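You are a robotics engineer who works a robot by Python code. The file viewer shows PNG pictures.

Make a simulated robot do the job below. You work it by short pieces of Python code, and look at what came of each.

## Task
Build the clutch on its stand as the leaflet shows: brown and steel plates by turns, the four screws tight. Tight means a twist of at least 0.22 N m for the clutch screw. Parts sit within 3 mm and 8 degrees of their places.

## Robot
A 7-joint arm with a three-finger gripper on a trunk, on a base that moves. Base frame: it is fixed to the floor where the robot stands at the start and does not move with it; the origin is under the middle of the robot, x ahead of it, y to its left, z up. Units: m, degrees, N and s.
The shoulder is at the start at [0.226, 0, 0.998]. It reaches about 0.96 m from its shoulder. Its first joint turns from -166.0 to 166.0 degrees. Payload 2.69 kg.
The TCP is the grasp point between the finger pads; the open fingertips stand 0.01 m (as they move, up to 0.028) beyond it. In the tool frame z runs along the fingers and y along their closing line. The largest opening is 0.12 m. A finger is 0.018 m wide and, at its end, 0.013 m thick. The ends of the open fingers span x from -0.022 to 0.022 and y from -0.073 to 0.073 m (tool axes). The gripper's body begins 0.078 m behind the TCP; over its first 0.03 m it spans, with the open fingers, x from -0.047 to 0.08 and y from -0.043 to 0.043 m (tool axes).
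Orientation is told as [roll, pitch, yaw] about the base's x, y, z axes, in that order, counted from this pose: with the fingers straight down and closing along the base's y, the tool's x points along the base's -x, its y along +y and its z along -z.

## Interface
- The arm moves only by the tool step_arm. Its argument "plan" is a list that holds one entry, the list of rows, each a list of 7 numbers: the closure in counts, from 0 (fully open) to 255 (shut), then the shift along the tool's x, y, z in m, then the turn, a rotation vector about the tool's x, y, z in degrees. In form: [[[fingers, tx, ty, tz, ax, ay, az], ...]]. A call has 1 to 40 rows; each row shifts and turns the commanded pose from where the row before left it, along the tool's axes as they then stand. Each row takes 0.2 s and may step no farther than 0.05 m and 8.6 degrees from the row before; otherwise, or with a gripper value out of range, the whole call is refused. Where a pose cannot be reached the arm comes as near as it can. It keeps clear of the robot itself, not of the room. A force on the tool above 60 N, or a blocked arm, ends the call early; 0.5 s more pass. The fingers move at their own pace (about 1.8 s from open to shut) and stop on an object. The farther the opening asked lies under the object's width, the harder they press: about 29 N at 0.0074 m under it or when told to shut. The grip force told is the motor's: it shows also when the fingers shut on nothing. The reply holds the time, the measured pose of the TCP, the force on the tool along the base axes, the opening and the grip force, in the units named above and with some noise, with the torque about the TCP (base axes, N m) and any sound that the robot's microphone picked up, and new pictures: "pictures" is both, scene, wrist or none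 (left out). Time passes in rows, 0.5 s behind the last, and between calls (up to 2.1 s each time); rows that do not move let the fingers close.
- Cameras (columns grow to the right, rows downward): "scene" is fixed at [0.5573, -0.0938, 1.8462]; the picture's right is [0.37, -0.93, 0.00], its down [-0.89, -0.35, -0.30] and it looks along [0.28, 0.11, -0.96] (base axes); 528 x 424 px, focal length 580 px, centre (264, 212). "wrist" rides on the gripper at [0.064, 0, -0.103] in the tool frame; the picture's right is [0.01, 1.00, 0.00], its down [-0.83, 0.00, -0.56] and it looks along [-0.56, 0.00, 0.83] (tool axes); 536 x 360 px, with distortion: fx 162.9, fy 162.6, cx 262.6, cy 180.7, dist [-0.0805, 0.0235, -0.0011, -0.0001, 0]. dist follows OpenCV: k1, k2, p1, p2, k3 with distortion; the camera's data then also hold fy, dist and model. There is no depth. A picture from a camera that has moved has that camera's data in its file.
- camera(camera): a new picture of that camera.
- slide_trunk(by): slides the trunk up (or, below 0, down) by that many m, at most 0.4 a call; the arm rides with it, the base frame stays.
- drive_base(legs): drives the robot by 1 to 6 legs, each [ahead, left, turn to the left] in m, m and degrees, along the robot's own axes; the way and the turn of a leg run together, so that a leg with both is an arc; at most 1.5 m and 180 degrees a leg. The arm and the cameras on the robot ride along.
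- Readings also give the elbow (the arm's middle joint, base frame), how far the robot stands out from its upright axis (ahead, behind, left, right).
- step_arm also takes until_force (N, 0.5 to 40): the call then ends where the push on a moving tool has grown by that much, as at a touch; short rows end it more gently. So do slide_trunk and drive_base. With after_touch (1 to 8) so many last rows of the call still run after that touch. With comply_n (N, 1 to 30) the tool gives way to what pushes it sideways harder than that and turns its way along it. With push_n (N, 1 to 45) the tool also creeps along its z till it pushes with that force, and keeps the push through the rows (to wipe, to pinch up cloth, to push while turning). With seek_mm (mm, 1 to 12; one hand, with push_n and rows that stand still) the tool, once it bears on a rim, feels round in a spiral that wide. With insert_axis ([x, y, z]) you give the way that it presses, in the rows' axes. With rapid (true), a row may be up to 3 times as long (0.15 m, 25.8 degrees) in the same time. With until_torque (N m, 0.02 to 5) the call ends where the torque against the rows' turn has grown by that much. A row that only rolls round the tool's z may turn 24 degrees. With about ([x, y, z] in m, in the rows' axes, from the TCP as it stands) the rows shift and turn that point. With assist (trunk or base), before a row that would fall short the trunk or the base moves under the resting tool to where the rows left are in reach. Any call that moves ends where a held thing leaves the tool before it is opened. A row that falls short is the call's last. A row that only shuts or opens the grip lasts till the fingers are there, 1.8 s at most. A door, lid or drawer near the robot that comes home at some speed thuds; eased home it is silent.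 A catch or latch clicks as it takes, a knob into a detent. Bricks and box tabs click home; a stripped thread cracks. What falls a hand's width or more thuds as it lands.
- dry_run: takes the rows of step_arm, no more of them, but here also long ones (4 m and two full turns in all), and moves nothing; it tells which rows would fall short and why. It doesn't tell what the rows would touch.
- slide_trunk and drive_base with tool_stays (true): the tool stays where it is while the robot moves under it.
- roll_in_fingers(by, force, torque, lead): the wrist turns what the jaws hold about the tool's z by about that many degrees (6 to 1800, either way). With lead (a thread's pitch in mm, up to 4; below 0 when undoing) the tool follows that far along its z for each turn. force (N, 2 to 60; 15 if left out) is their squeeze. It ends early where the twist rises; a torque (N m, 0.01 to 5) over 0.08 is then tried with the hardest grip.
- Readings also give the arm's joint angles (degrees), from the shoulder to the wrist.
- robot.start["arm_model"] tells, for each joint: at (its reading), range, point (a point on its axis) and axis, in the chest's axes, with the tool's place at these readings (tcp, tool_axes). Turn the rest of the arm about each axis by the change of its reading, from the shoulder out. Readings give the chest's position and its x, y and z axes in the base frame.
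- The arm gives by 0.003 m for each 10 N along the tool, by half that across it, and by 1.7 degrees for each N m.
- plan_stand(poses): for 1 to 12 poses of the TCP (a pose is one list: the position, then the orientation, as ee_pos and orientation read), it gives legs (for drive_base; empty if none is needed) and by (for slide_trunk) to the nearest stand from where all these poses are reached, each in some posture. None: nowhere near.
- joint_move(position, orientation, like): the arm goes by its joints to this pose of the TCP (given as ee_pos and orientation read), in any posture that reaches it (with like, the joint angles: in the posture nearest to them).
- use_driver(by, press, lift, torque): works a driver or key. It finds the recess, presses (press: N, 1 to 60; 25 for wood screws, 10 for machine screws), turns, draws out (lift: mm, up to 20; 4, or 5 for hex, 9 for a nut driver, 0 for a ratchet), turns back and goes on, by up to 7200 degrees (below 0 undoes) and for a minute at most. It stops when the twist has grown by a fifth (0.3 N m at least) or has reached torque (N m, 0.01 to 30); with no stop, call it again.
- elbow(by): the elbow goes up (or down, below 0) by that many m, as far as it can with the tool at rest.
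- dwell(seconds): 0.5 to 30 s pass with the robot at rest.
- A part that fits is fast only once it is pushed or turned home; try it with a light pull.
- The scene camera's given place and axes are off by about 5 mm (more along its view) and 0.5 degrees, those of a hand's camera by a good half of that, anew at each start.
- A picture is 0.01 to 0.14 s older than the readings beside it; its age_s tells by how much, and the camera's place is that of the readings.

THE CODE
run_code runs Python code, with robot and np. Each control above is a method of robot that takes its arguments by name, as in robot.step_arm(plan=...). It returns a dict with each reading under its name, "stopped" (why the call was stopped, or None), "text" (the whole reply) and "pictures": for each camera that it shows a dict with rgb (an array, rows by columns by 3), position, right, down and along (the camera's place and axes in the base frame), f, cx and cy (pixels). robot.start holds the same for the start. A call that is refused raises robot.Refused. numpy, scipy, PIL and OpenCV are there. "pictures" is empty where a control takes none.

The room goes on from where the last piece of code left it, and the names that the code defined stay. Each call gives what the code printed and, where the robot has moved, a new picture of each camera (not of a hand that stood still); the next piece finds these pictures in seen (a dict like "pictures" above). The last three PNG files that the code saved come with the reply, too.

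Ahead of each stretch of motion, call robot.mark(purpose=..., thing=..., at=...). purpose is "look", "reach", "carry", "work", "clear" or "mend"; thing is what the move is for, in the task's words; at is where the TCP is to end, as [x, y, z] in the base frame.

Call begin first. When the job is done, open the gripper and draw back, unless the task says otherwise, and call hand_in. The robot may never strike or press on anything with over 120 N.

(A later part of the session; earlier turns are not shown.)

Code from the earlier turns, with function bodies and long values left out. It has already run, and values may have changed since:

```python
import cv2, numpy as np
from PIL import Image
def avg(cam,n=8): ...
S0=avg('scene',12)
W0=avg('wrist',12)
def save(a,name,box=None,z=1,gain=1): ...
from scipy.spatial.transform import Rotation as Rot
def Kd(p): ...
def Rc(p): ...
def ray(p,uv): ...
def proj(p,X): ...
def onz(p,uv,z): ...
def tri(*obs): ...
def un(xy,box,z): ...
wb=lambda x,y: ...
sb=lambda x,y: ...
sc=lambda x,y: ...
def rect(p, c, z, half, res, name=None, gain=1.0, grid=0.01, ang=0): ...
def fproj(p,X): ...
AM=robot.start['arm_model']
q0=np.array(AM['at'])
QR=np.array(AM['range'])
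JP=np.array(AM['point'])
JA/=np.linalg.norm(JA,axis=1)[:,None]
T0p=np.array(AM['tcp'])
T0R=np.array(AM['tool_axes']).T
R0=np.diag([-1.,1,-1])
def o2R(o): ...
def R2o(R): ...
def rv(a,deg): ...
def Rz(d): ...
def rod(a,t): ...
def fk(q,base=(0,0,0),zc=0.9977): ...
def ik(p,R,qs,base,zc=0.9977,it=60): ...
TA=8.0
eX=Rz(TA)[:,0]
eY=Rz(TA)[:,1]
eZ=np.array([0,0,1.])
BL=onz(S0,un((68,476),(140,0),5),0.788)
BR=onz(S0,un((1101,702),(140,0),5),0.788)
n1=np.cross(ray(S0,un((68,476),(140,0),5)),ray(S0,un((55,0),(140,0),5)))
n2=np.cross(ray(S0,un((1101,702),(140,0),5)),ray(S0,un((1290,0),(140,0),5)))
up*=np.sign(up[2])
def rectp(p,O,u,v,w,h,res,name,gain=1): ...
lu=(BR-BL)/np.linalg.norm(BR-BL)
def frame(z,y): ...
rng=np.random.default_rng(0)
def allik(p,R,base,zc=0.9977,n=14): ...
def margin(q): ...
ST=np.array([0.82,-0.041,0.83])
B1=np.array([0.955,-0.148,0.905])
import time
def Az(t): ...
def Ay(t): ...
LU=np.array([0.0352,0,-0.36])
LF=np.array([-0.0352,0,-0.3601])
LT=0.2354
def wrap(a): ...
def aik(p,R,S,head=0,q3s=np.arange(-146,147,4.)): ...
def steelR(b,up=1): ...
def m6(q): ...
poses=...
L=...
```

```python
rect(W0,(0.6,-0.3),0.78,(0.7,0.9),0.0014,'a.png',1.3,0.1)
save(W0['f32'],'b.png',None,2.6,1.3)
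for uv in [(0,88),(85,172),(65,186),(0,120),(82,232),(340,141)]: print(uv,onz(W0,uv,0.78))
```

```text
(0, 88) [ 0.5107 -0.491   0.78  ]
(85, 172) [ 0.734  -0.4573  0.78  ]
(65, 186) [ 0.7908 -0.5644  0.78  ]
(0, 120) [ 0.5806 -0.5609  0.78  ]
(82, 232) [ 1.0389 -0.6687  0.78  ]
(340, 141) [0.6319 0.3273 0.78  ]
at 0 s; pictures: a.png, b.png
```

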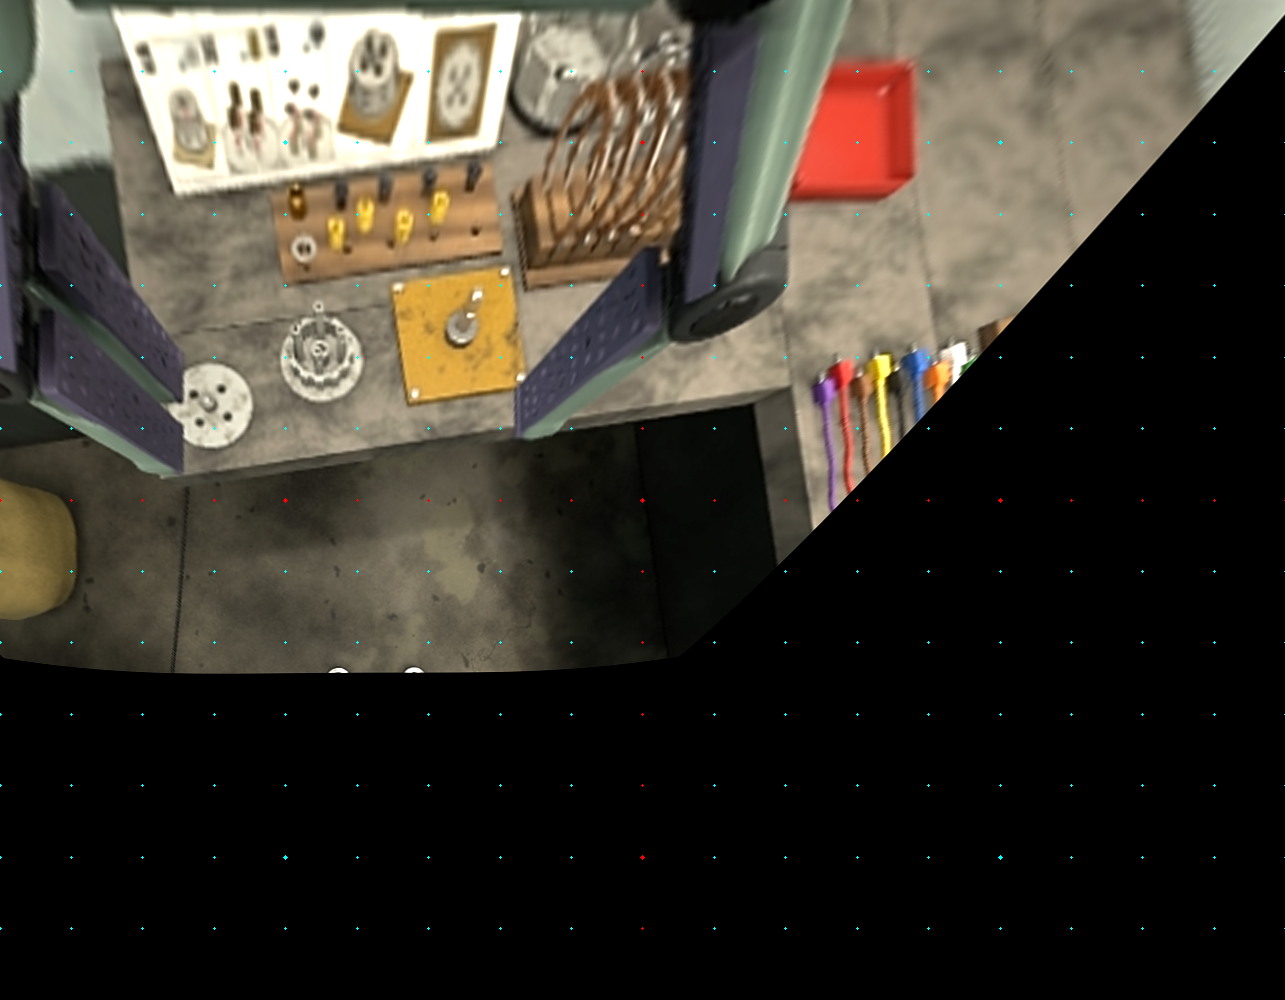

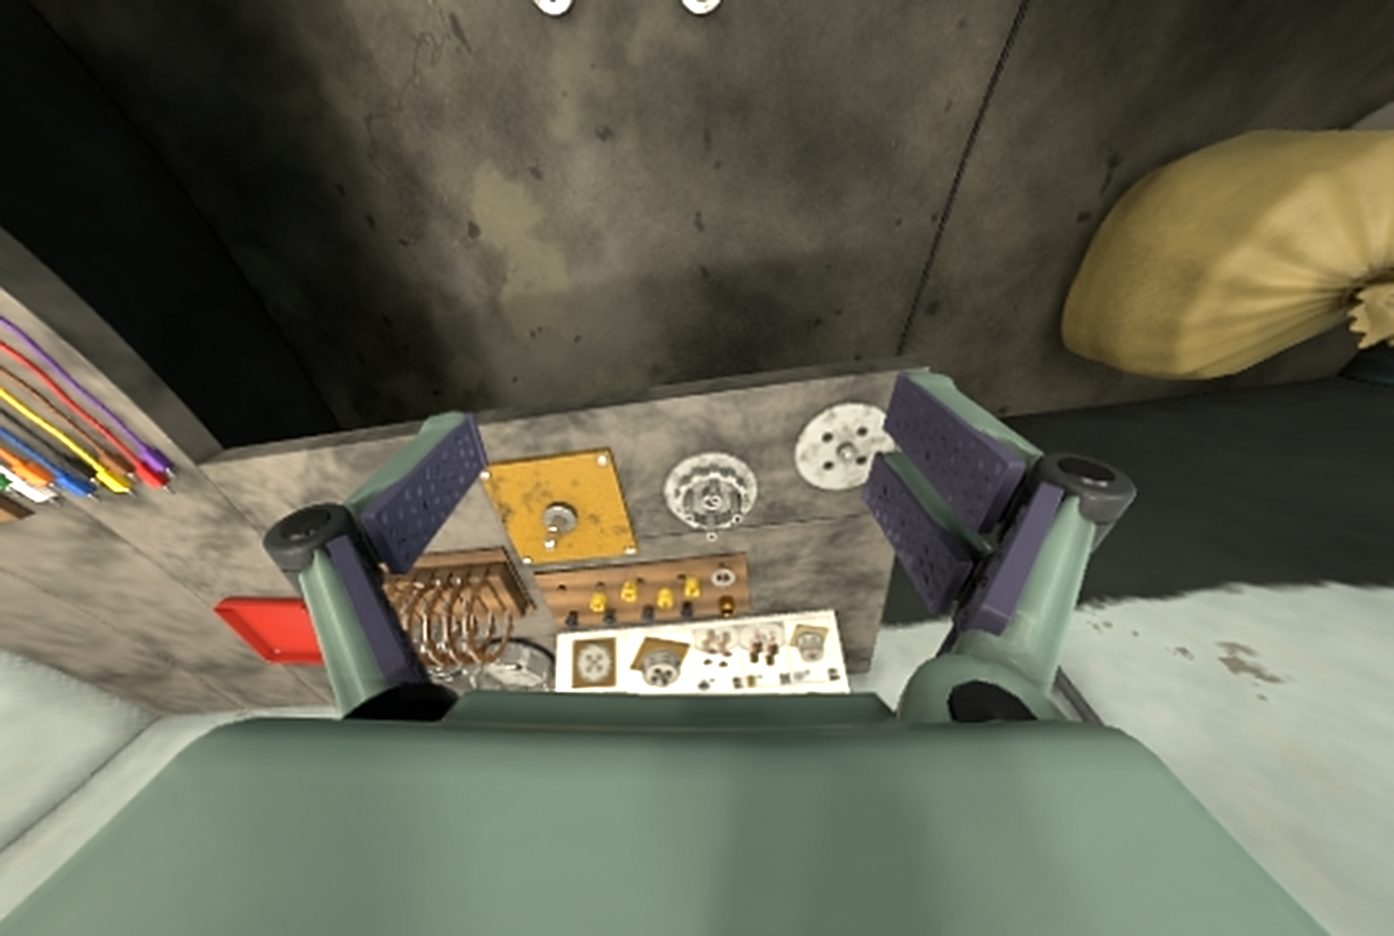

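```python
L=[robot.camera(camera='wrist') for _ in range(4)]
print(L[0].keys())
for l in L: print({k:v for k,v in l.items() if k not in('pictures',)}, l['pictures']['wrist']['position'],l['pictures']['wrist']['along'])
p1=np.array([0.67,0.34,1.0]);R1=o2R([0,-38,8]);print(R1)
L=[q for q in aik(p1,R1,np.array([0.2254,0,0.9977]),0,np.arange(60,130,15.))]
for q in L: print(q.round())
for q1 in L:
    if q1[1]>0 and q1[5]>0 and q1[2]==90:
        for t in np.linspace(0,1,11):
            q=q0+(q1-q0)*t;pp,RR,pts,ax=fk(q);print(round(t,1),pp,pts[3],pts[5],RR[:,2])
```

```text
dict_keys(['stopped', 'text', 'taken', 'pictures'])
{'stopped': None, 'text': 'taken', 'taken': ''} [0.4802 0.1147 1.2031] [ 0.557   0.0027 -0.8306]
{'stopped': None, 'text': 'taken', 'taken': ''} [0.4802 0.1147 1.2031] [ 0.557   0.0027 -0.8306]
{'stopped': None, 'text': 'taken', 'taken': ''} [0.4802 0.1147 1.2031] [ 0.557   0.0027 -0.8306]
{'stopped': None, 'text': 'taken', 'taken': ''} [0.4802 0.1147 1.2031] [ 0.557   0.0027 -0.8306]
[[-0.7803 -0.1392  0.6097]
 [-0.1097  0.9903  0.0857]
 [-0.6157  0.     -0.788 ]]
[-97.  89.  60. 109.  94.  83. 161.]
[-97.  89.  60. 109. -86. -83. -19.]
[-105.  110.   75.  109.   77.   61.  162.]
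[-105.  110.   75.  109. -103.  -61.  -18.]
at 0 s; pictures: none, as the robot has not moved
```

```python
q1=np.array([-101,100,68,109,86,72,161.])
for t in np.linspace(0,1,11):
    q=q0+(q1-q0)*t;pp,RR,pts,ax=fk(q);print(round(t,1),pp,pts[3],pts[5],RR[:,2])
```

```text
0.0 [0.5423 0.1149 1.0978] [ 0.4584 -0.2042  1.1844] [0.5422 0.1148 1.3332] [ 0.0007  0.0005 -1.    ]
0.1 [0.4204 0.1979 1.1547] [ 0.5028 -0.1442  1.1796] [0.4599 0.1524 1.3823] [-0.1675  0.1932 -0.9667]
0.2 [0.2889 0.1939 1.2124] [ 0.5322 -0.0758  1.1737] [0.387  0.1451 1.4207] [-0.4167  0.2074 -0.8851]
0.3 [0.1973 0.1132 1.2612] [ 0.5454 -0.0022  1.1664] [0.3429 0.1062 1.446 ] [-0.6187  0.0297 -0.785 ]
0.4 [ 0.1811 -0.0074  1.2926] [0.5415 0.0732 1.1577] [0.3378 0.0563 1.4563] [-0.6658 -0.2703 -0.6954]
0.5 [ 0.2488 -0.1172  1.3002] [0.5202 0.1468 1.1474] [0.3704 0.0174 1.4502] [-0.5166 -0.5718 -0.6374]
0.6 [ 0.3793 -0.1697  1.2813] [0.4816 0.215  1.1354] [0.4288 0.008  1.4274] [-0.2104 -0.7553 -0.6207]
0.7 [ 0.5299 -0.1384  1.2369] [0.4268 0.2736 1.1219] [0.4939 0.0382 1.3883] [ 0.1529 -0.7505 -0.6429]
0.8 [ 0.6517 -0.0243  1.1712] [0.3576 0.3185 1.1069] [0.544  0.1074 1.334 ] [ 0.4572 -0.5596 -0.6912]
0.9 [0.7052 0.1463 1.0904] [0.2772 0.3457 1.0906] [0.5602 0.2046 1.2665] [ 0.6161 -0.2476 -0.7477]
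1.0 [0.6719 0.332  1.0013] [0.1902 0.352  1.0733] [0.5307 0.3107 1.1885] [ 0.6     0.0904 -0.7949]
at 0 s; pictures: none, as the robot has not moved
```

```python
for p1,o1 in [((0.93,0.17,1.02),(0,-40,8)),((0.96,0.17,1.02),(0,-40,8))]:
  p1=np.array(p1);R1=o2R(o1)
  L=[q for q in aik(p1,R1,np.array([0.2254,0,0.9977]),0,np.array([45.,60,75,90])) if q[1]>0 and q[5]>0]
  for q1 in L:
    P=np.array([fk(q0+(q1-q0)*t)[0] for t in np.linspace(0,1,21)]);E=np.array([fk(q0+(q1-q0)*t)[2][3] for t in np.linspace(0,1,21)])
    d=P[-1]-P[0];d/=np.linalg.norm(d);s_=np.clip((P-P[0])@d,0,None);dev=np.linalg.norm(P-P[0]-np.outer(s_,d),axis=1)
    print(q1.round(),dev.max().round(3),P[:,2].min().round(3),P[:,0].min().round(3),E[:,2].min().round(3),E[-1])
```

```text
[-43.  83.  45.  76. 131.  94. 157.] 0.416 1.02 0.285 0.976 [0.5071 0.2259 0.976 ]
[-50.  92.  60.  76. 117.  85. 151.] 0.448 1.02 0.252 1.026 [0.4812 0.2542 1.026 ]
[-54. 103.  75.  76. 102.  73. 147.] 0.49 1.02 0.213 1.088 [0.4562 0.2637 1.0876]
[-56. 115.  90.  76.  87.  61. 146.] 0.538 1.02 0.168 1.15 [0.4367 0.2508 1.1502]
[-39.  85.  45.  68. 132.  91. 160.] 0.436 1.02 0.29 0.99 [0.5218 0.2073 0.99  ]
[-45.  93.  60.  68. 118.  83. 154.] 0.465 1.02 0.26 1.032 [0.5007 0.232  1.0324]
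[-49. 102.  75.  68. 103.  73. 151.] 0.502 1.02 0.226 1.084 [0.4806 0.2416 1.0835]
[-50. 113.  90.  68.  88.  63. 150.] 0.543 1.02 0.186 1.136 [0.4645 0.2337 1.1359]
at 0 s; pictures: none, as the robot has not moved
```

```python
p1=np.array([0.90,0.17,1.03]);o1=[0,-40,8]
L=[q for q in aik(p1,o2R(o1),np.array([0.2254,0,0.9977]),0,np.array([70.])) if q[1]>0 and q[5]>0];print(L)
robot.mark(purpose='look',thing='leaflet',at=p1.tolist())
try:
    r=robot.joint_move(position=p1.tolist(),orientation=o1,like=L[0].round(1).tolist());print(r['text'])
except robot.Refused as e: print('refused',e)
```

```text
[array([-57.8456, 100.8026,  70.    ,  83.1169, 104.2266,  77.9927, 145.0548])]
refused it found no way there; nothing moved
at 0 s; pictures: scene, wrist
```

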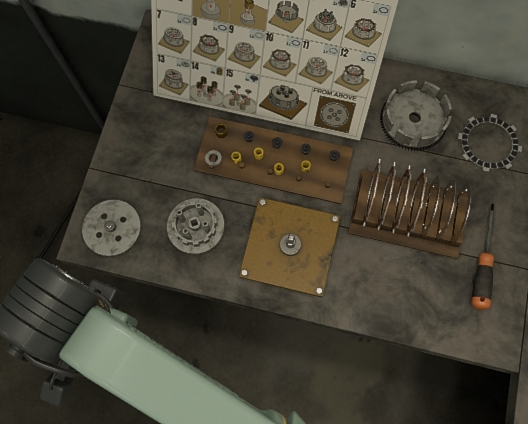

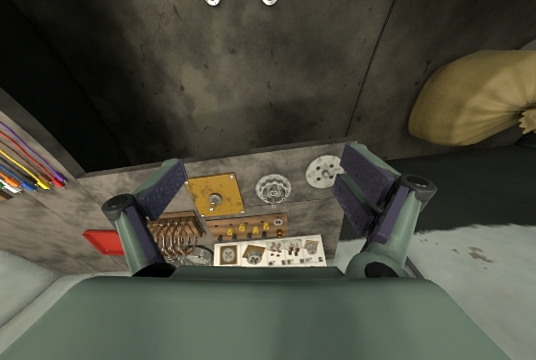

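```python
def seg(qa,qb,base=(0,0,0),zc=0.9977,n=15):
    F=[fk(qa+(qb-qa)*t,base,zc) for t in np.linspace(0,1,n)]
    P=np.array([f[0] for f in F]);E=np.array([f[2][3] for f in F]);W=np.array([f[2][5] for f in F])
    d=P[-1]-P[0];l=np.linalg.norm(d);d/=l;s_=np.clip((P-P[0])@d,0,l);dev=np.linalg.norm(P-P[0]-np.outer(s_,d),axis=1)
    return dev.max(),P,E,W
S_=np.array([0.2254,0,0.9977])
for p1,o1 in [((0.90,0.17,1.03),(0,-40,8)),((0.93,0.17,1.1),(0,-60,8)),((0.95,0.17,1.12),(0,-75,8))]:
  for q1 in aik(np.array(p1),o2R(o1),S_,0,np.array([55.,75,95])):
    if q1[1]>0:
        d,P,E,W=seg(q0,q1);print(p1,o1,q1.round(),round(d,3),P[:,2].max().round(2))
```

```text
(0.9, 0.17, 1.03) (0, -40, 8) [-52.  89.  55.  83. 119.  91. 150.] 0.423 1.36
(0.9, 0.17, 1.03) (0, -40, 8) [-52.  89.  55.  83. -61. -91. -30.] 0.613 1.68
(0.9, 0.17, 1.03) (0, -40, 8) [-59. 105.  75.  83.  99.  73. 144.] 0.484 1.37
(0.9, 0.17, 1.03) (0, -40, 8) [-59. 105.  75.  83. -81. -73. -36.] 0.665 1.68
(0.9, 0.17, 1.03) (0, -40, 8) [-61. 123.  95.  83.  78.  55. 145.] 0.553 1.37
(0.9, 0.17, 1.03) (0, -40, 8) [ -61.  123.   95.   83. -102.  -55.  -35.] 0.716 1.67
(0.93, 0.17, 1.1) (0, -60, 8) [-54.  89.  55.  88. 128.  76. 146.] 0.451 1.38
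(0.93, 0.17, 1.1) (0, -60, 8) [-54.  89.  55.  88. -52. -76. -34.] 0.608 1.67
(0.93, 0.17, 1.1) (0, -60, 8) [-62. 108.  75.  88. 112.  58. 135.] 0.516 1.38
(0.93, 0.17, 1.1) (0, -60, 8) [-62. 108.  75.  88. -68. -58. -45.] 0.662 1.66
(0.95, 0.17, 1.12) (0, -75, 8) [-54.  84.  55.  92. 142.  64. 142.] 0.463 1.4
(0.95, 0.17, 1.12) (0, -75, 8) [-54.  84.  55.  92. -38. -64. -38.] 0.582 1.65
(0.95, 0.17, 1.12) (0, -75, 8) [-63. 103.  75.  92. 132.  50. 124.] 0.524 1.39
(0.95, 0.17, 1.12) (0, -75, 8) [-63. 103.  75.  92. -48. -50. -56.] 0.639 1.64
(0.95, 0.17, 1.12) (0, -75, 8) [-65. 124.  95.  92. 127.  33. 104.] 0.594 1.38
(0.95, 0.17, 1.12) (0, -75, 8) [-65. 124.  95.  92. -53. -33. -76.] 0.692 1.59
at 0 s; pictures: none, as the robot has not moved
```

```python
from scipy.optimize import minimize
pL=np.array([0.90,0.17,1.03]);oL=[0,-40,8]
qL=[q for q in aik(pL,o2R(oL),S_,0,np.array([80.])) if q[1]>0 and q[5]>0][0]
def cost(qm,show=False):
    c=0
    for a,b in((q0,qm),(qm,qL)):
        d,P,E,W=seg(a,b,n=9)
        ln=np.linalg.norm(np.diff(P,axis=0),axis=1).sum()
        c+=ln+30*max(0,d-0.16)+0.001*np.abs(a-b).max()
        c+=30*max(0,min(P[0,2],P[-1,2])-0.03-P[:,2].min())+30*max(0,0.98-P[:,2].min())+30*max(0,P[:,0].max()-0.98)+30*max(0,0.98-W[:,2].min())+30*max(0,0.84-E[:,2].min())+30*max(0,0.45-P[:,0].min())
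        if show: print(round(d,3),round(ln,3));print(np.hstack([P,E,W]))
    return c+0.3*max(0,4-margin(qm))
best=[]
for q in [(-10,65,0,75,0,0,0),(0,70,-10,80,20,20,30),(-30,70,30,80,30,20,60),(20,80,-40,80,-20,20,0)]:
    r_=minimize(cost,np.array(q,float)+1,method='Powell',options={'maxfev':1500,'xtol':0.1});best.append((r_.fun,r_.x));print(r_.fun,r_.x.round())
qm=min(best,key=lambda b:b[0])[1];cost(qm,True);print(qL,fk(qm)[0],fk(qm)[1],R2o(fk(qm)[1]))
```

```text
4.0414136773643 [ 58.  80.   2.  77. -68.  40. -29.]
1.944534648857565 [ 56.  59. -14.  87. -14.  54. -40.]
1.6814952272054686 [ 43.  59.  -0.  78. -27.  97. -41.]
3.2111018038525287 [ 70.  77. -27.  83.  25.  27.  -9.]
0.103 0.433
[[ 0.5423  0.1149  1.0978  0.4584 -0.2042  1.1844  0.5422  0.1148  1.3332]
 [ 0.5428  0.1205  1.1286  0.4724 -0.2188  1.146   0.5589  0.0627  1.3562]
 [ 0.5459  0.1123  1.1625  0.4831 -0.2301  1.105   0.579   0.0004  1.367 ]
 [ 0.5523  0.0892  1.1955  0.4902 -0.2378  1.0621  0.6012 -0.0694  1.3625]
 [ 0.5623  0.0512  1.2231  0.4936 -0.2419  1.0178  0.6235 -0.1433  1.3407]
 [ 0.5751 -0.0006  1.2408  0.4928 -0.2423  0.9727  0.6438 -0.2177  1.3006]
 [ 0.5894 -0.0639  1.2446  0.4879 -0.2388  0.9275  0.6594 -0.2886  1.2422]
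 [ 0.6027 -0.1352  1.2311  0.4785 -0.2316  0.8831  0.6677 -0.3522  1.1669]
 [ 0.6122 -0.2106  1.1985  0.4648 -0.2206  0.84    0.6664 -0.405   1.0773]]
0.16 1.005
[[ 0.6122 -0.2106  1.1985  0.4648 -0.2206  0.84    0.6664 -0.405   1.0773]
 [ 0.5526 -0.2135  1.2726  0.5183 -0.1746  0.8769  0.6969 -0.3452  1.1413]
 [ 0.5096 -0.2507  1.2994  0.5585 -0.1138  0.9143  0.7159 -0.285   1.1914]
 [ 0.5121 -0.3027  1.281   0.5816 -0.0427  0.9516  0.7283 -0.2271  1.2262]
 [ 0.572  -0.3351  1.2283  0.5855  0.0332  0.9885  0.7388 -0.1699  1.2457]
 [ 0.6768 -0.3127  1.1592  0.5695  0.1082  1.0245  0.75   -0.1087  1.2511]
 [ 0.7929 -0.2147  1.093   0.535   0.1766  1.0596  0.7602 -0.0377  1.2447]
 [ 0.8785 -0.0446  1.0466  0.4844  0.2336  1.0935  0.7634  0.048   1.2299]
 [ 0.9001  0.1701  1.03    0.4218  0.2753  1.1261  0.7503  0.149   1.2103]]
[-60.3735 109.9109  80.      83.1169  94.0006  68.6854 143.4981] [ 0.6122 -0.2106  1.1985] [[-0.1886  0.9548 -0.2299]
 [-0.5569  0.0889  0.8258]
 [ 0.8089  0.2838  0.5149]] [151.1402  53.9908  71.2924]
at 0 s; pictures: none, as the robot has not moved
```

```python
r_=minimize(cost,qm,method='Nelder-Mead',options={'maxfev':1500,'initial_simplex':np.vstack([qm,qm+np.eye(7)*12])});qm=r_.x;print(r_.fun,qm.round());cost(qm,True)
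pm,Rm=fk(qm)[:2]
robot.mark(purpose='look',thing='leaflet',at=pL.tolist())
try:
    r=robot.joint_move(position=pm.tolist(),orientation=R2o(Rm).tolist(),like=qm.round(1).tolist());print(r['text'])
    r=robot.joint_move(position=pL.tolist(),orientation=oL,like=qL.round(1).tolist());print(r['text'])
except robot.Refused as e: print('refused',e)
```

```text
1.3160885703205831 [ -5.  59.   4.  60.   3. 111. -15.]
0.16 0.462
[[ 0.5423  0.1149  1.0978  0.4584 -0.2042  1.1844  0.5422  0.1148  1.3332]
 [ 0.5216  0.146   1.1398  0.4936 -0.1918  1.1463  0.559   0.0889  1.365 ]
 [ 0.5055  0.1557  1.1841  0.5249 -0.1717  1.1057  0.5909  0.0557  1.3793]
 [ 0.5015  0.1455  1.2241  0.5503 -0.145   1.0631  0.6374  0.0225  1.3718]
 [ 0.5145  0.1201  1.2526  0.5684 -0.113   1.019   0.6951 -0.0034  1.3397]
 [ 0.5463  0.0866  1.2623  0.5779 -0.0776  0.974   0.7572 -0.0161  1.2822]
 [ 0.5941  0.053   1.2474  0.5782 -0.0408  0.9289  0.8152 -0.0127  1.2008]
 [ 0.6507  0.0259  1.2046  0.5689 -0.0049  0.8843  0.8601  0.0069  1.0987]
 [ 0.7065  0.0092  1.1332  0.5503  0.0279  0.8411  0.8837  0.039   0.9812]]
0.16 0.611
[[ 0.7065  0.0092  1.1332  0.5503  0.0279  0.8411  0.8837  0.039   0.9812]
 [ 0.6982 -0.0438  1.1847  0.5605  0.0642  0.8776  0.8713  0.0593  1.0629]
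 [ 0.7023 -0.0956  1.2014  0.5623  0.1021  0.9146  0.8508  0.0728  1.131 ]
 [ 0.7246 -0.1317  1.1876  0.5558  0.1399  0.9516  0.8274  0.08    1.183 ]
 [ 0.7642 -0.1387  1.1528  0.5413  0.176   0.9883  0.8052  0.0837  1.218 ]
 [ 0.8129 -0.1088  1.1094  0.5196  0.2087  1.0243  0.787   0.088   1.236 ]
 [ 0.859  -0.0417  1.0695  0.4917  0.2369  1.0594  0.7733  0.0976  1.2388]
 [ 0.8908  0.0554  1.0416  0.4587  0.2594  1.0934  0.7624  0.117   1.229 ]
 [ 0.9001  0.1701  1.03    0.4218  0.2753  1.1261  0.7503  0.149   1.2103]]
refused it found no way there; nothing moved
at 0 s; pictures: scene, wrist
```

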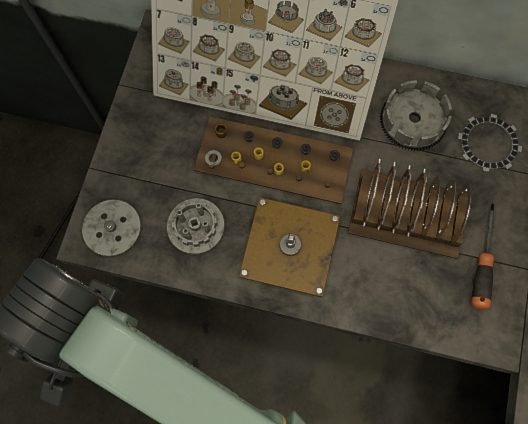

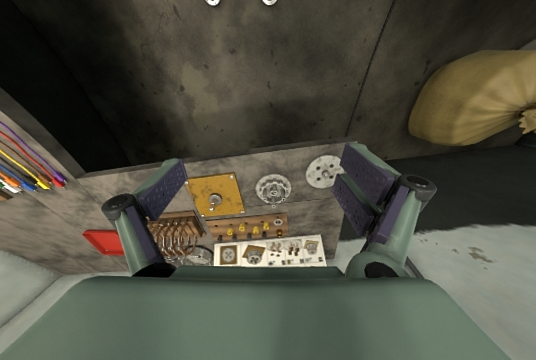

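```python
def ffk(q,S=S_):
    t=np.radians(q);A=Az(t[0])@Ay(t[1])@Az(t[2]);E=S+A@LU;A=A@Ay(t[3]);W=E+A@LF;A=A@Az(t[4])@Ay(t[5])@Az(t[6])@R0
    return W+A[:,2]*LT,A,E,W
print(ffk(q0)[:1],fk(q0)[0])
ts=np.linspace(0,1,7)
def cost2(x,show=False):
    Q=[q0,x[:7],x[7:14],qL];c=0
    for a,b in zip(Q[:-1],Q[1:]):
        F=[ffk(a+(b-a)*t) for t in ts];P=np.array([f[0] for f in F]);E=np.array([f[2] for f in F]);W=np.array([f[3] for f in F])
        dev=np.linalg.norm(P-(P[0]+np.outer(ts,P[-1]-P[0])),axis=1).max()
        ln=np.linalg.norm(np.diff(P,axis=0),axis=1).sum()
        c+=ln+20*max(0,dev-0.11)+0.002*np.abs(a-b).max()
        c+=20*(max(0,min(P[0,2],P[-1,2])-0.02-P[:,2].min())+max(0,1.02-P[:,2].min())+max(0,P[:,0].max()-0.95)+max(0,1.1-W[:,2].min())+max(0,0.89-E[:,2].min())+max(0,0.52-P[:,0].min()))
        if show: print(round(dev,3),round(ln,3));print(np.hstack([P,E,W]))
    for q in Q[1:3]: c+=0.3*max(0,8-margin(q))+0.3*max(0,abs(q[5])-100)
    return c
best=[]
for x in [[20,75,-25,75,-25,90,-50,-25,72,30,65,30,80,40],[20,75,-35,70,-25,30,-50,-25,75,35,70,30,30,40],[10,70,-15,60,-15,60,-30,-20,70,25,60,25,60,40]]:
    x=np.array(x,float)
    for k in range(2):
        r_=minimize(cost2,x,method='Nelder-Mead',options={'maxfev':2500,'initial_simplex':np.vstack([x,x+np.eye(14)*10]),'adaptive':True});x=r_.x
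    best.append((r_.fun,x));print(r_.fun,x.round())
xm=min(best,key=lambda b:b[0])[1];cost2(xm,True)
```

```text
(array([0.5423, 0.1149, 1.0977]),) [0.5423 0.1149 1.0978]
1.2710591239452371 [  7.  68. -24.  69.  -9. 100. -20. -53.  73.  26.  56.  39. 100.  40.]
1.2823519254169042 [  1.  67. -12.  65. -22. 100. -42. -54.  76.  31.  52.  36. 100.  17.]
1.2688500117714427 [ 12.  68. -30.  73.  -8. 100.  21. -53.  70.  23.  63.  38. 100.  86.]
0.08 0.232
[[ 0.5423  0.1149  1.0977  0.4584 -0.2042  1.1844  0.5421  0.1148  1.3331]
 [ 0.5314  0.1476  1.1222  0.4942 -0.1962  1.1394  0.5785  0.0892  1.3453]
 [ 0.5257  0.167   1.1523  0.5252 -0.1792  1.0915  0.6258  0.0646  1.3392]
 [ 0.5309  0.173   1.1823  0.5494 -0.1547  1.0417  0.6808  0.0463  1.3123]
 [ 0.551   0.1681  1.205   0.565  -0.1243  0.9908  0.7385  0.0383  1.2635]
 [ 0.5874  0.1571  1.213   0.5709 -0.0902  0.9399  0.7923  0.0429  1.1932]
 [ 0.6375  0.1453  1.1992  0.5663 -0.0548  0.89    0.8349  0.0603  1.1033]]
0.11 0.252
[[ 0.6375  0.1453  1.1992  0.5663 -0.0548  0.89    0.8349  0.0603  1.1033]
 [ 0.6245  0.1397  1.2404  0.5719  0.0058  0.8942  0.8275  0.1216  1.1226]
 [ 0.6255  0.1286  1.2629  0.5666  0.0664  0.8977  0.8152  0.1816  1.134 ]
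 [ 0.6413  0.1212  1.265   0.5506  0.125   0.9004  0.7982  0.2415  1.1372]
 [ 0.6682  0.1265  1.2464  0.5243  0.18    0.9024  0.7755  0.3023  1.1324]
 [ 0.6988  0.1512  1.2079  0.4887  0.2295  0.9036  0.7455  0.3645  1.1198]
 [ 0.7227  0.1985  1.1517  0.4446  0.2721  0.904   0.706   0.4276  1.1   ]]
0.093 0.298
[[0.7227 0.1985 1.1517 0.4446 0.2721 0.904  0.706  0.4276 1.1   ]
 [0.7664 0.1434 1.145  0.4478 0.2799 0.9427 0.7209 0.3739 1.1606]
 [0.8051 0.1081 1.122  0.4479 0.2847 0.9811 0.7318 0.3166 1.2031]
 [0.8385 0.0958 1.0918 0.4452 0.2865 1.0189 0.7398 0.261  1.2273]
 [0.866  0.1052 1.0628 0.4398 0.2855 1.0558 0.7456 0.2119 1.2346]
 [0.8868 0.1319 1.0412 0.4319 0.2817 1.0916 0.7493 0.1736 1.2276]
 [0.9001 0.17   1.03   0.4218 0.2753 1.126  0.7502 0.149  1.2103]]
at 0 s; pictures: none, as the robot has not moved
```

```python
robot.mark(purpose='look',thing='leaflet',at=pL.tolist())
try:
    for q in (xm[:7],xm[7:],qL):
        pm,Rm=ffk(q)[:2]
        r=robot.joint_move(position=pm.tolist(),orientation=R2o(Rm).tolist(),like=q.round(1).tolist());print(q.round(),r['text'])
        if np.abs(np.array(r['joint angles'])-q).max()>25: print('other posture');break
except robot.Refused as e: print('refused',e)
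```

```text
refused it found no way there; nothing moved
at 0 s; pictures: scene, wrist
```

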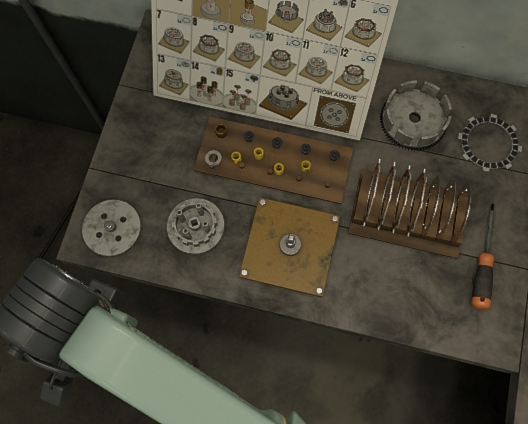

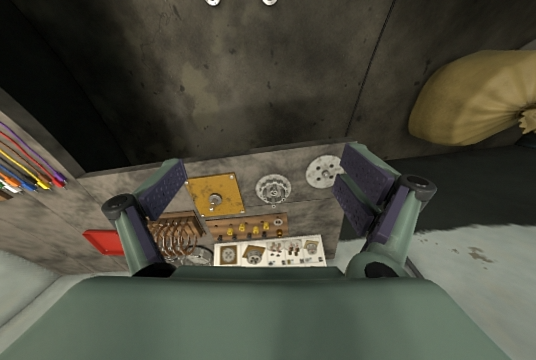

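```python
cur=dict(robot.start)
def pose(r=None):
    r=r or cur; return np.array(r['ee_pos'],float),o2R(r['orientation'])
def torows(p,R,PS,RS,cl):
    rows=[];cl=np.broadcast_to(cl,len(PS))
    for pn,Rn,c in zip(PS,RS,cl):
        rows.append([float(c)]+(R.T@(pn-p)).tolist()+np.degrees(Rot.from_matrix(R.T@Rn).as_rotvec()).tolist());p,R=pn,Rn
    return rows
Q=[q0,xm[:7],xm[7:],qL];F=[ffk(a+(b-a)*t) for a,b in zip(Q[:-1],Q[1:]) for t in np.linspace(0,1,13)[1:]]
rows=torows(*pose(),[f[0] for f in F],[f[1] for f in F],0)
d=robot.dry_run(plan=[rows]);print(d)
d=robot.dry_run(plan=[torows(*pose(),[pL],[o2R(oL)],0)]);print(d)
print(R2o(ffk(xm[:7])[1]))
```

```text
{'stopped': None, 'text': 'every row is in reach', 'every row is in reach': '', 'pictures': {}}
{'stopped': None, 'text': 'every row is in reach', 'every row is in reach': '', 'pictures': {}}
[-117.9659   29.6891 -128.0167]
at 0 s; pictures: scene, wrist
```

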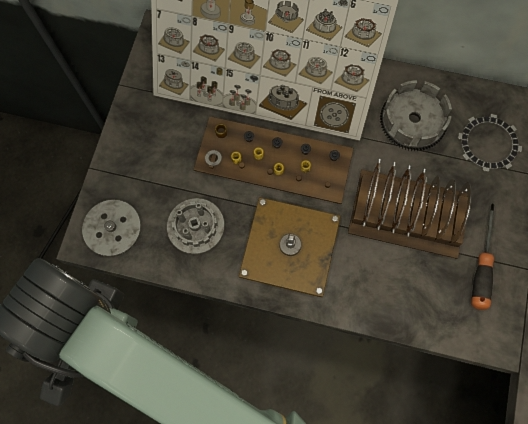

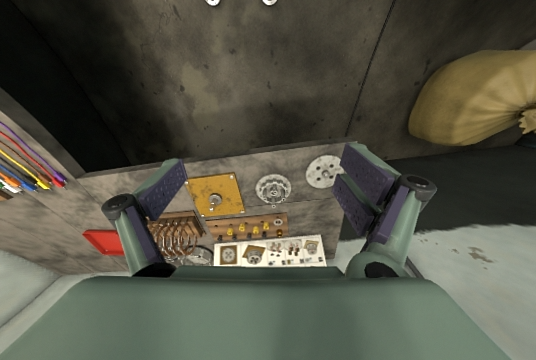

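```python
F=[ffk(a+(b-a)*t) for a,b in zip(Q[:-1],Q[1:]) for t in np.linspace(0,1,7)[1:]]
rows=torows(*pose(),[f[0] for f in F],[f[1] for f in F],0)
for s_ in (1,-1):
    print(s_,robot.dry_run(plan=[rows+[[0,0,0,0,0,0,s_*15]]*20])['text'])
    print(s_,'direct',robot.dry_run(plan=[torows(*pose(),[pL],[o2R(oL)],0)+[[0,0,0,0,0,0,s_*15]]*20])['text'])
```

```text
1 would fall short: row 21, 22, 23, 24, 25, 26, 27, 28, 29, 30, 31, 32 (row 21: joint 7 at its end (1 is at the shoulder); short by 0.0 m and 17.0 degrees; another posture of the arm reaches the last pose; with assist the robot looks for a place from which the rows are in reach)
1 direct every row is in reach
-1 every row is in reach
-1 direct would fall short: row 5, 6, 7, 8, 9, 10, 11, 12, 13, 14, 15, 16 (row 5: joint 7 at its end (1 is at the shoulder); short by 0.0 m and 16.0 degrees; another posture of the arm reaches the last pose; with assist the robot looks for a place from which the rows are in reach)
at 0 s; pictures: scene, wrist
```

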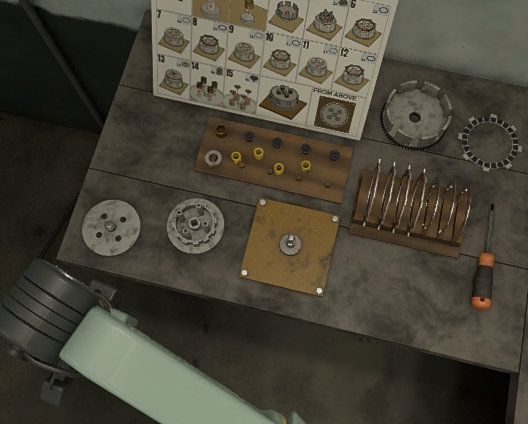

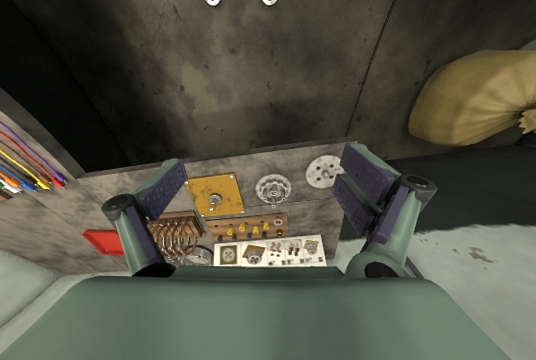

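```python
from scipy.interpolate import CubicSpline, PchipInterpolator
from scipy.spatial.transform import Slerp, RotationSpline
LOG=[]
def sample(PS,RS,vmax=0.04,wmax=8.0,ease=2,vend=None):
    # dense path -> rows' poses, with eased start and end
    PS=np.array(PS);RR=Rot.from_matrix(np.array(RS))
    dl=np.linalg.norm(np.diff(PS,axis=0),axis=1);da=np.degrees((RR[:-1].inv()*RR[1:]).magnitude())
    s=np.r_[0,np.cumsum(np.maximum(np.maximum(dl/vmax,da/wmax),1e-9))];T=s[-1]
    n=max(1,int(np.ceil(T)))
    while True:
        k=np.arange(n);w=np.minimum(1,np.minimum(k+1,n-k)/(ease+1.))
        if w.sum()>=T:break
        n+=1
    u=np.clip(np.cumsum(w)/w.sum()*T,0,T)
    return np.stack([np.interp(u,s,PS[:,i]) for i in range(3)],1),Slerp(s,RR)(u).as_matrix()
def run(rows,**kw):
    global cur
    for i in range(0,len(rows),40):
        r=robot.step_arm(plan=[rows[i:i+40]],**kw);cur=r;LOG.append(r)
        if r['stopped']: print('STOPPED',r['stopped']);break
    return cur
def show(r=None):
    r=r or cur
    print('t',r['clock'],'p',r['ee_pos'],'o',r['orientation'],'F',r['wrist_force'],'T',r['wrist_torque'],'open',r['opening'],'gf',r['gripper_force'],'\n  q',r['joint angles'],'elbow',r['elbow'],'trunk',r['trunk travel left (down, up)'],{k:v for k,v in r.items() if k not in robot.start})
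cs=CubicSpline([0,1,2,3],np.array(Q),bc_type='natural');F=[ffk(cs(t)) for t in np.linspace(0,3,200)]
PS,RS=sample([f[0] for f in F],[f[1] for f in F],0.045,8.5,1);print(len(PS),min(f[2][2] for f in F),min(f[3][2] for f in F),max(abs(cs(t)[5]) for t in np.linspace(0,3,50)))
rows=torows(*pose(),PS,RS,0)
d=robot.dry_run(plan=[rows[:40]])['text'];print(d)
if d.startswith('every'):
    robot.mark(purpose='look',thing='leaflet',at=pL.tolist());run(rows);print(cur['text'])
```

```text
51 0.8592192238147386 1.0391216859509402 110.63
every row is in reach
clock: 11.1
ee_pos: [0.901, 0.1709, 1.0305]
orientation: [0.0, -40.1, 7.9]
wrist_force: [0.3, -0.2, -1.3]
wrist_torque: [0.01, 0.06, 0.01]
opening: 0.1199
gripper_force: 0.0
joint angles: [-52.7, 91.0, 57.6, 82.8, 116.5, 88.7, 149.1]
elbow: [0.4654, 0.2655, 1.0177]
joints allow a turn about the tool's z of: [20.0, -340.0]
trunk travel left (down, up): [-0.575, 0.038]
robot x, y, heading: [-0.0001, -0.0003, -0.1]
stands out: [0.925, 0.306, 0.342, 0.306]
chest position: [0.1267, 0.0008, 0.9937]
chest axes: [[1.0, 0.0, 0.0], [0.0, 1.0, 0.0], [0.0, 0.0, 1.0]]
at 11 s; pictures: scene, wrist
```

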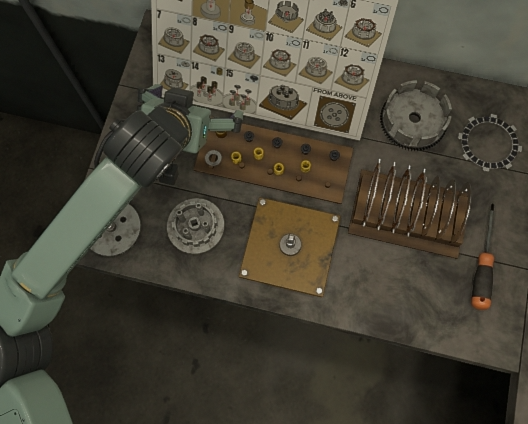

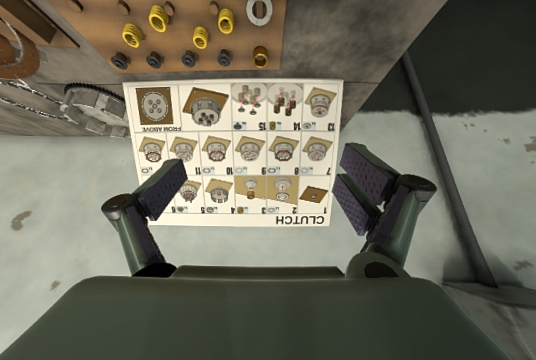

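```python
VIEWS={}
def snap(name,n=8):
    p=avg('wrist',n);p['ee']=pose();p['read']={k:v for k,v in cur.items() if k!='pictures'};VIEWS[name]=p;return p
W0['ee']=pose(robot.start);VIEWS['w0']=W0
W1=snap('w1',12)
save(W1['f32'][::-1,::-1],'a.png',(536-350,360-235,536-115,360-70),6)
save(W1['f32'][::-1,::-1],'b.png',(536-300,360-140,536,360),5,1.3)
for w in (W0,W1):
    p,R=w['ee'];print(R.T@(w['position']-p),R.T@Rc(w))
```

```text
[ 0.0617 -0.0004 -0.1052] [[ 0.0051 -0.8305 -0.557 ]
 [ 1.      0.0044  0.0027]
 [ 0.0002 -0.557   0.8305]]
[ 0.0635 -0.0011 -0.104 ] [[ 0.0066 -0.8315 -0.5555]
 [ 1.      0.0036  0.0065]
 [-0.0034 -0.5555  0.8315]]
at 11 s; pictures: a.png, b.png
```

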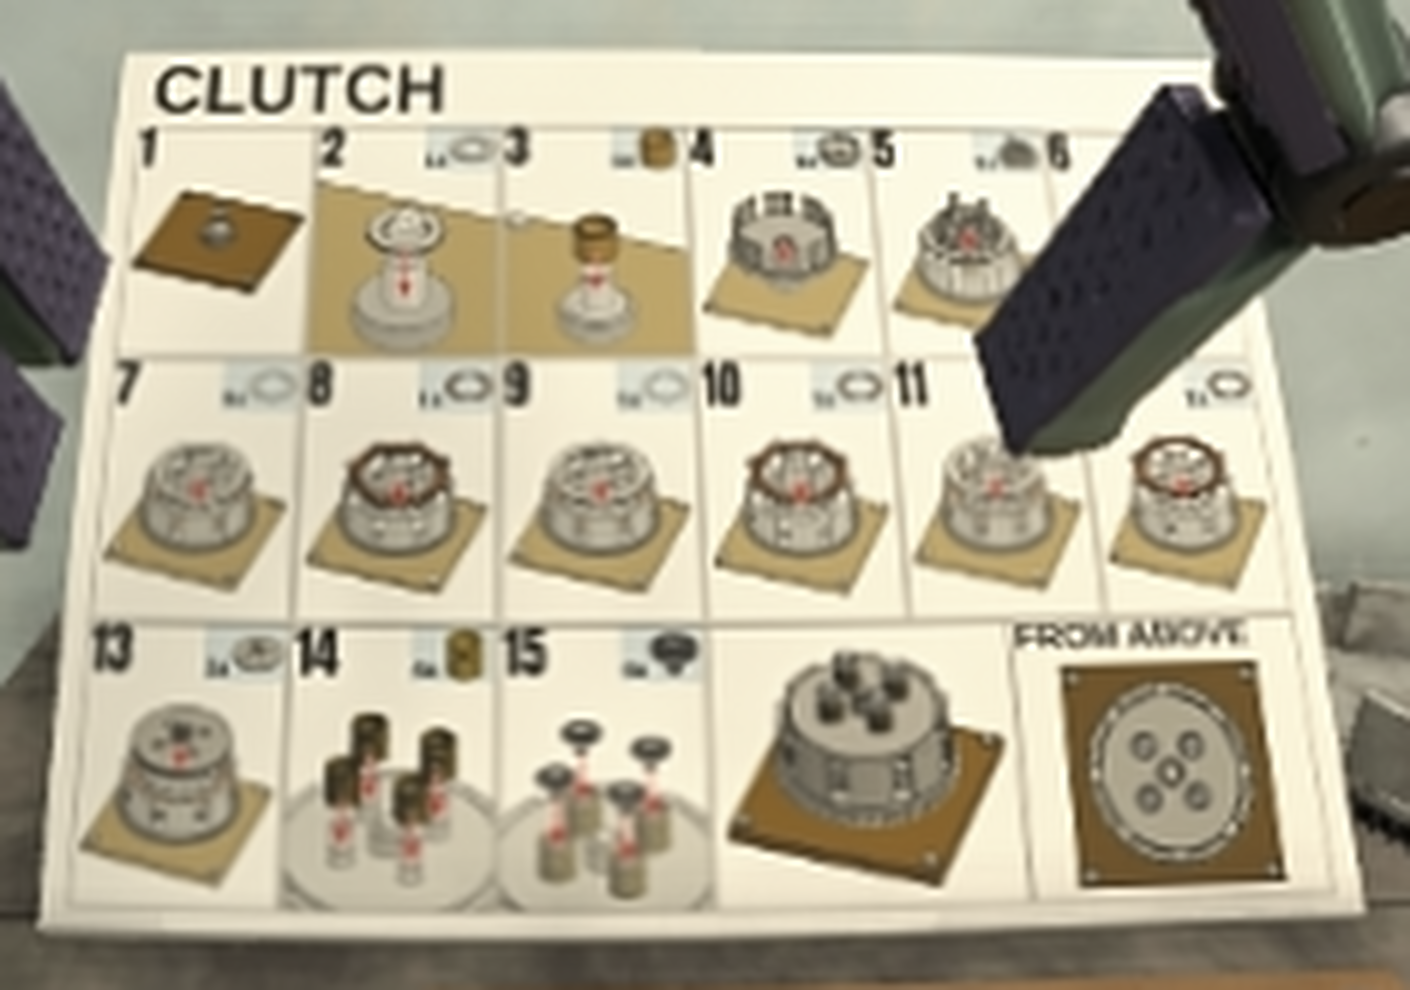

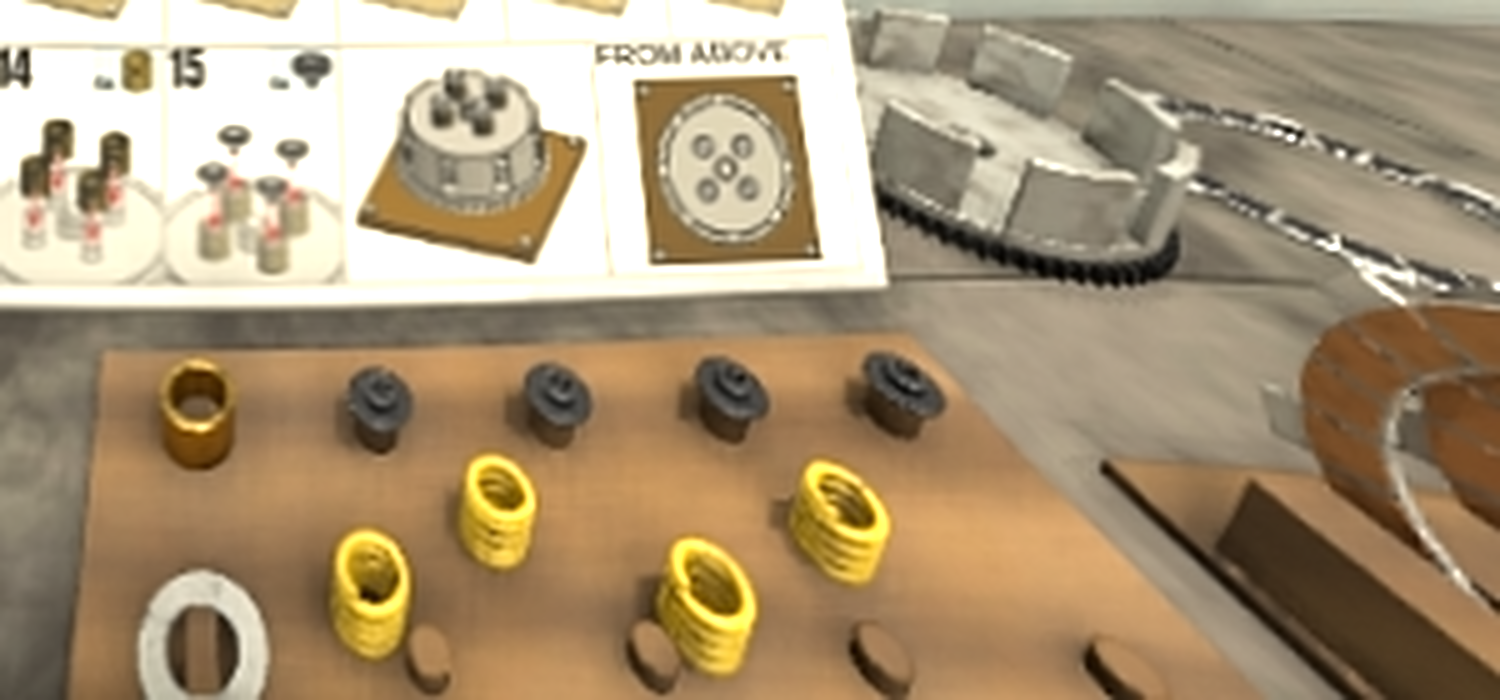

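```python
robot.mark(purpose='reach',thing='washer',at=[0.925,0.165,0.82])
cur=robot.drive_base(legs=[[0.26,-0.17,0]],tool_stays=True);print(cur['text'])
D=[]
for i in range(5):
    r=robot.dwell(seconds=0.5);c=robot.camera(camera='wrist')['pictures']['wrist'];p,R=pose(r)
    print(r['ee_pos'],r['orientation'],r['wrist_force'],c['position'],c['along'],R.T@(c['position']-p))
cur=r
```

```text
clock: 17.7
ee_pos: [0.8946, 0.1742, 1.0294]
orientation: [-0.1, -40.1, 8.3]
wrist_force: [0.3, -0.1, 0.6]
wrist_torque: [-0.02, 0.01, 0.01]
opening: 0.1199
gripper_force: 0.0
joint angles: [-90.2, 76.9, 43.8, 111.2, 102.4, 99.8, 162.9]
elbow: [0.5037, 0.1894, 0.9449]
trunk travel left (down, up): [-0.578, 0.036]
robot x, y, heading: [0.2528, -0.1698, -0.3]
stands out: [0.664, 0.306, 0.42, 0.306]
chest position: [0.3809, -0.1681, 1.0001]
chest axes: [[1.0, 0.0007, -0.0005], [-0.0007, 1.0, 0.0001], [0.0005, -0.0001, 1.0]]
[0.8941, 0.1743, 1.0297] [-0.1, -40.1, 8.3] [0.4, -0.3, 0.4] [0.7802 0.1557 1.0684] [ 0.9507  0.1396 -0.2771] [ 0.0633 -0.0021 -0.1039]
[0.8942, 0.1743, 1.0297] [-0.1, -40.1, 8.3] [-0.7, -0.2, -0.1] [0.7803 0.1556 1.0684] [ 0.9506  0.1396 -0.2772] [ 0.0633 -0.0022 -0.1039]
[0.8942, 0.1743, 1.0297] [-0.1, -40.1, 8.3] [-0.2, -0.6, 0.7] [0.7803 0.1556 1.0683] [ 0.9506  0.1396 -0.2772] [ 0.0634 -0.0022 -0.1039]
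[0.8942, 0.1742, 1.0297] [-0.1, -40.1, 8.3] [0.8, -0.5, -0.7] [0.7803 0.1556 1.0683] [ 0.9506  0.1396 -0.2772] [ 0.0634 -0.0021 -0.1038]
[0.8942, 0.1743, 1.0297] [-0.1, -40.1, 8.3] [0.2, -0.6, -0.3] [0.7803 0.1556 1.0684] [ 0.9506  0.1396 -0.2772] [ 0.0633 -0.0022 -0.1039]
at 20 s; pictures: scene, wrist
```

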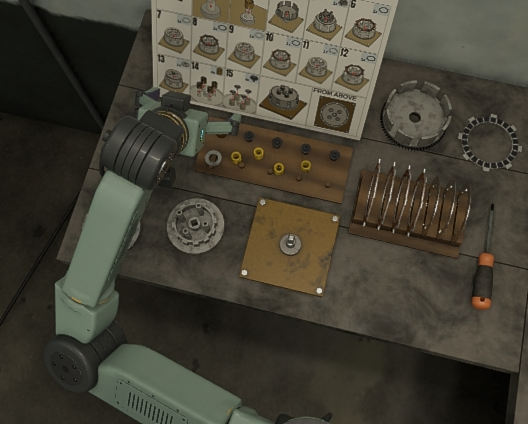

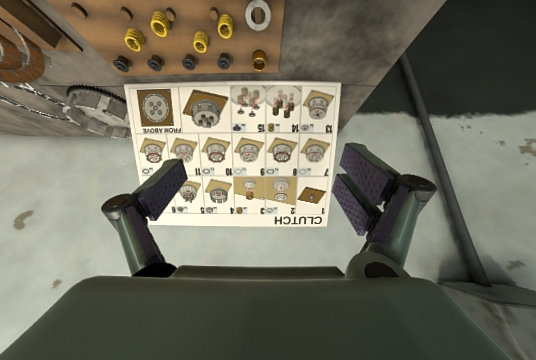

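```python
W2=snap('w2',12)
wq=lambda x,y:(535-((x+.5)/5-.5+236),359-((y+.5)/5-.5+220))
P={'washer':[(W1,wq(203,655)),(W0,wb(829,492)),(S0,sb(717,290))],
'bush':[(W1,wq(198,390)),(W0,wb(838,560)),(S0,sb(755,148))],
'spr1':[(W1,wq(371,568)),(S0,sb(831,281))],'spr2':[(W1,wq(498,489)),(S0,sb(943,260))],'spr3':[(W1,wq(708,577)),(S0,sb(1045,337))],'spr4':[(W1,wq(840,497)),(S0,sb(1180,323))],
'scr1':[(W1,wq(381,390)),(S0,sb(896,176))],'scr4':[(W1,wq(905,375)),(S0,sb(1325,272))],'boardFL':[(W1,wq(105,353)),(S0,sb(696,87))],'boardFR':[(W1,wq(912,336)),(S0,sb(1415,240))],'peg4':[(W1,wq(1120,660)),(S0,sb(1289,422))]}
for k,o in P.items():
    X,e=tri(*o);print(k,X,np.round(e,1).tolist())
a=rect(W2,(0.94,0.15),0.80,0.07,0.0002,None,1.2,0.01,8);b=rect(S0,(0.94,0.15),0.80,0.07,0.0002,None,1.4,0.01,8)
Image.fromarray(np.hstack([a,b])).save('a.png')
```

```text
washer [0.9208 0.1652 0.8016] [[-2.1, 7.0], [-1.6, -1.1], [-4.5, 0.3]]
bush [0.987  0.1754 0.8003] [[-1.4, 1.0], [-1.4, -0.8], [-3.6, -1.7]]
spr1 [0.9506 0.121  0.7822] [[0.3, 0.8], [0.1, 0.5]]
spr2 [0.9709 0.0813 0.7932] [[0.3, 0.6], [0.1, 0.4]]
spr3 [0.9505 0.0309 0.8026] [[1.1, 2.1], [-0.0, 1.1]]
spr4 [ 0.9737 -0.0157  0.8066] [[1.1, 1.6], [0.0, 1.0]]
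scr1 [1.0007 0.1139 0.7894] [[-0.3, -0.5], [-0.2, -0.4]]
scr4 [ 1.0143 -0.0604  0.8085] [[0.6, 0.7], [0.0, 0.5]]
boardFL [1.0189 0.2147 0.7646] [[-2.2, -1.3], [-2.0, -1.5]]
boardFR [ 1.0474 -0.0886  0.7908] [[0.8, 0.9], [0.1, 0.8]]
peg4 [ 0.9543 -0.068   0.7975] [[2.0, 2.6], [-0.1, 1.0]]
at 20 s; pictures: a.png
```

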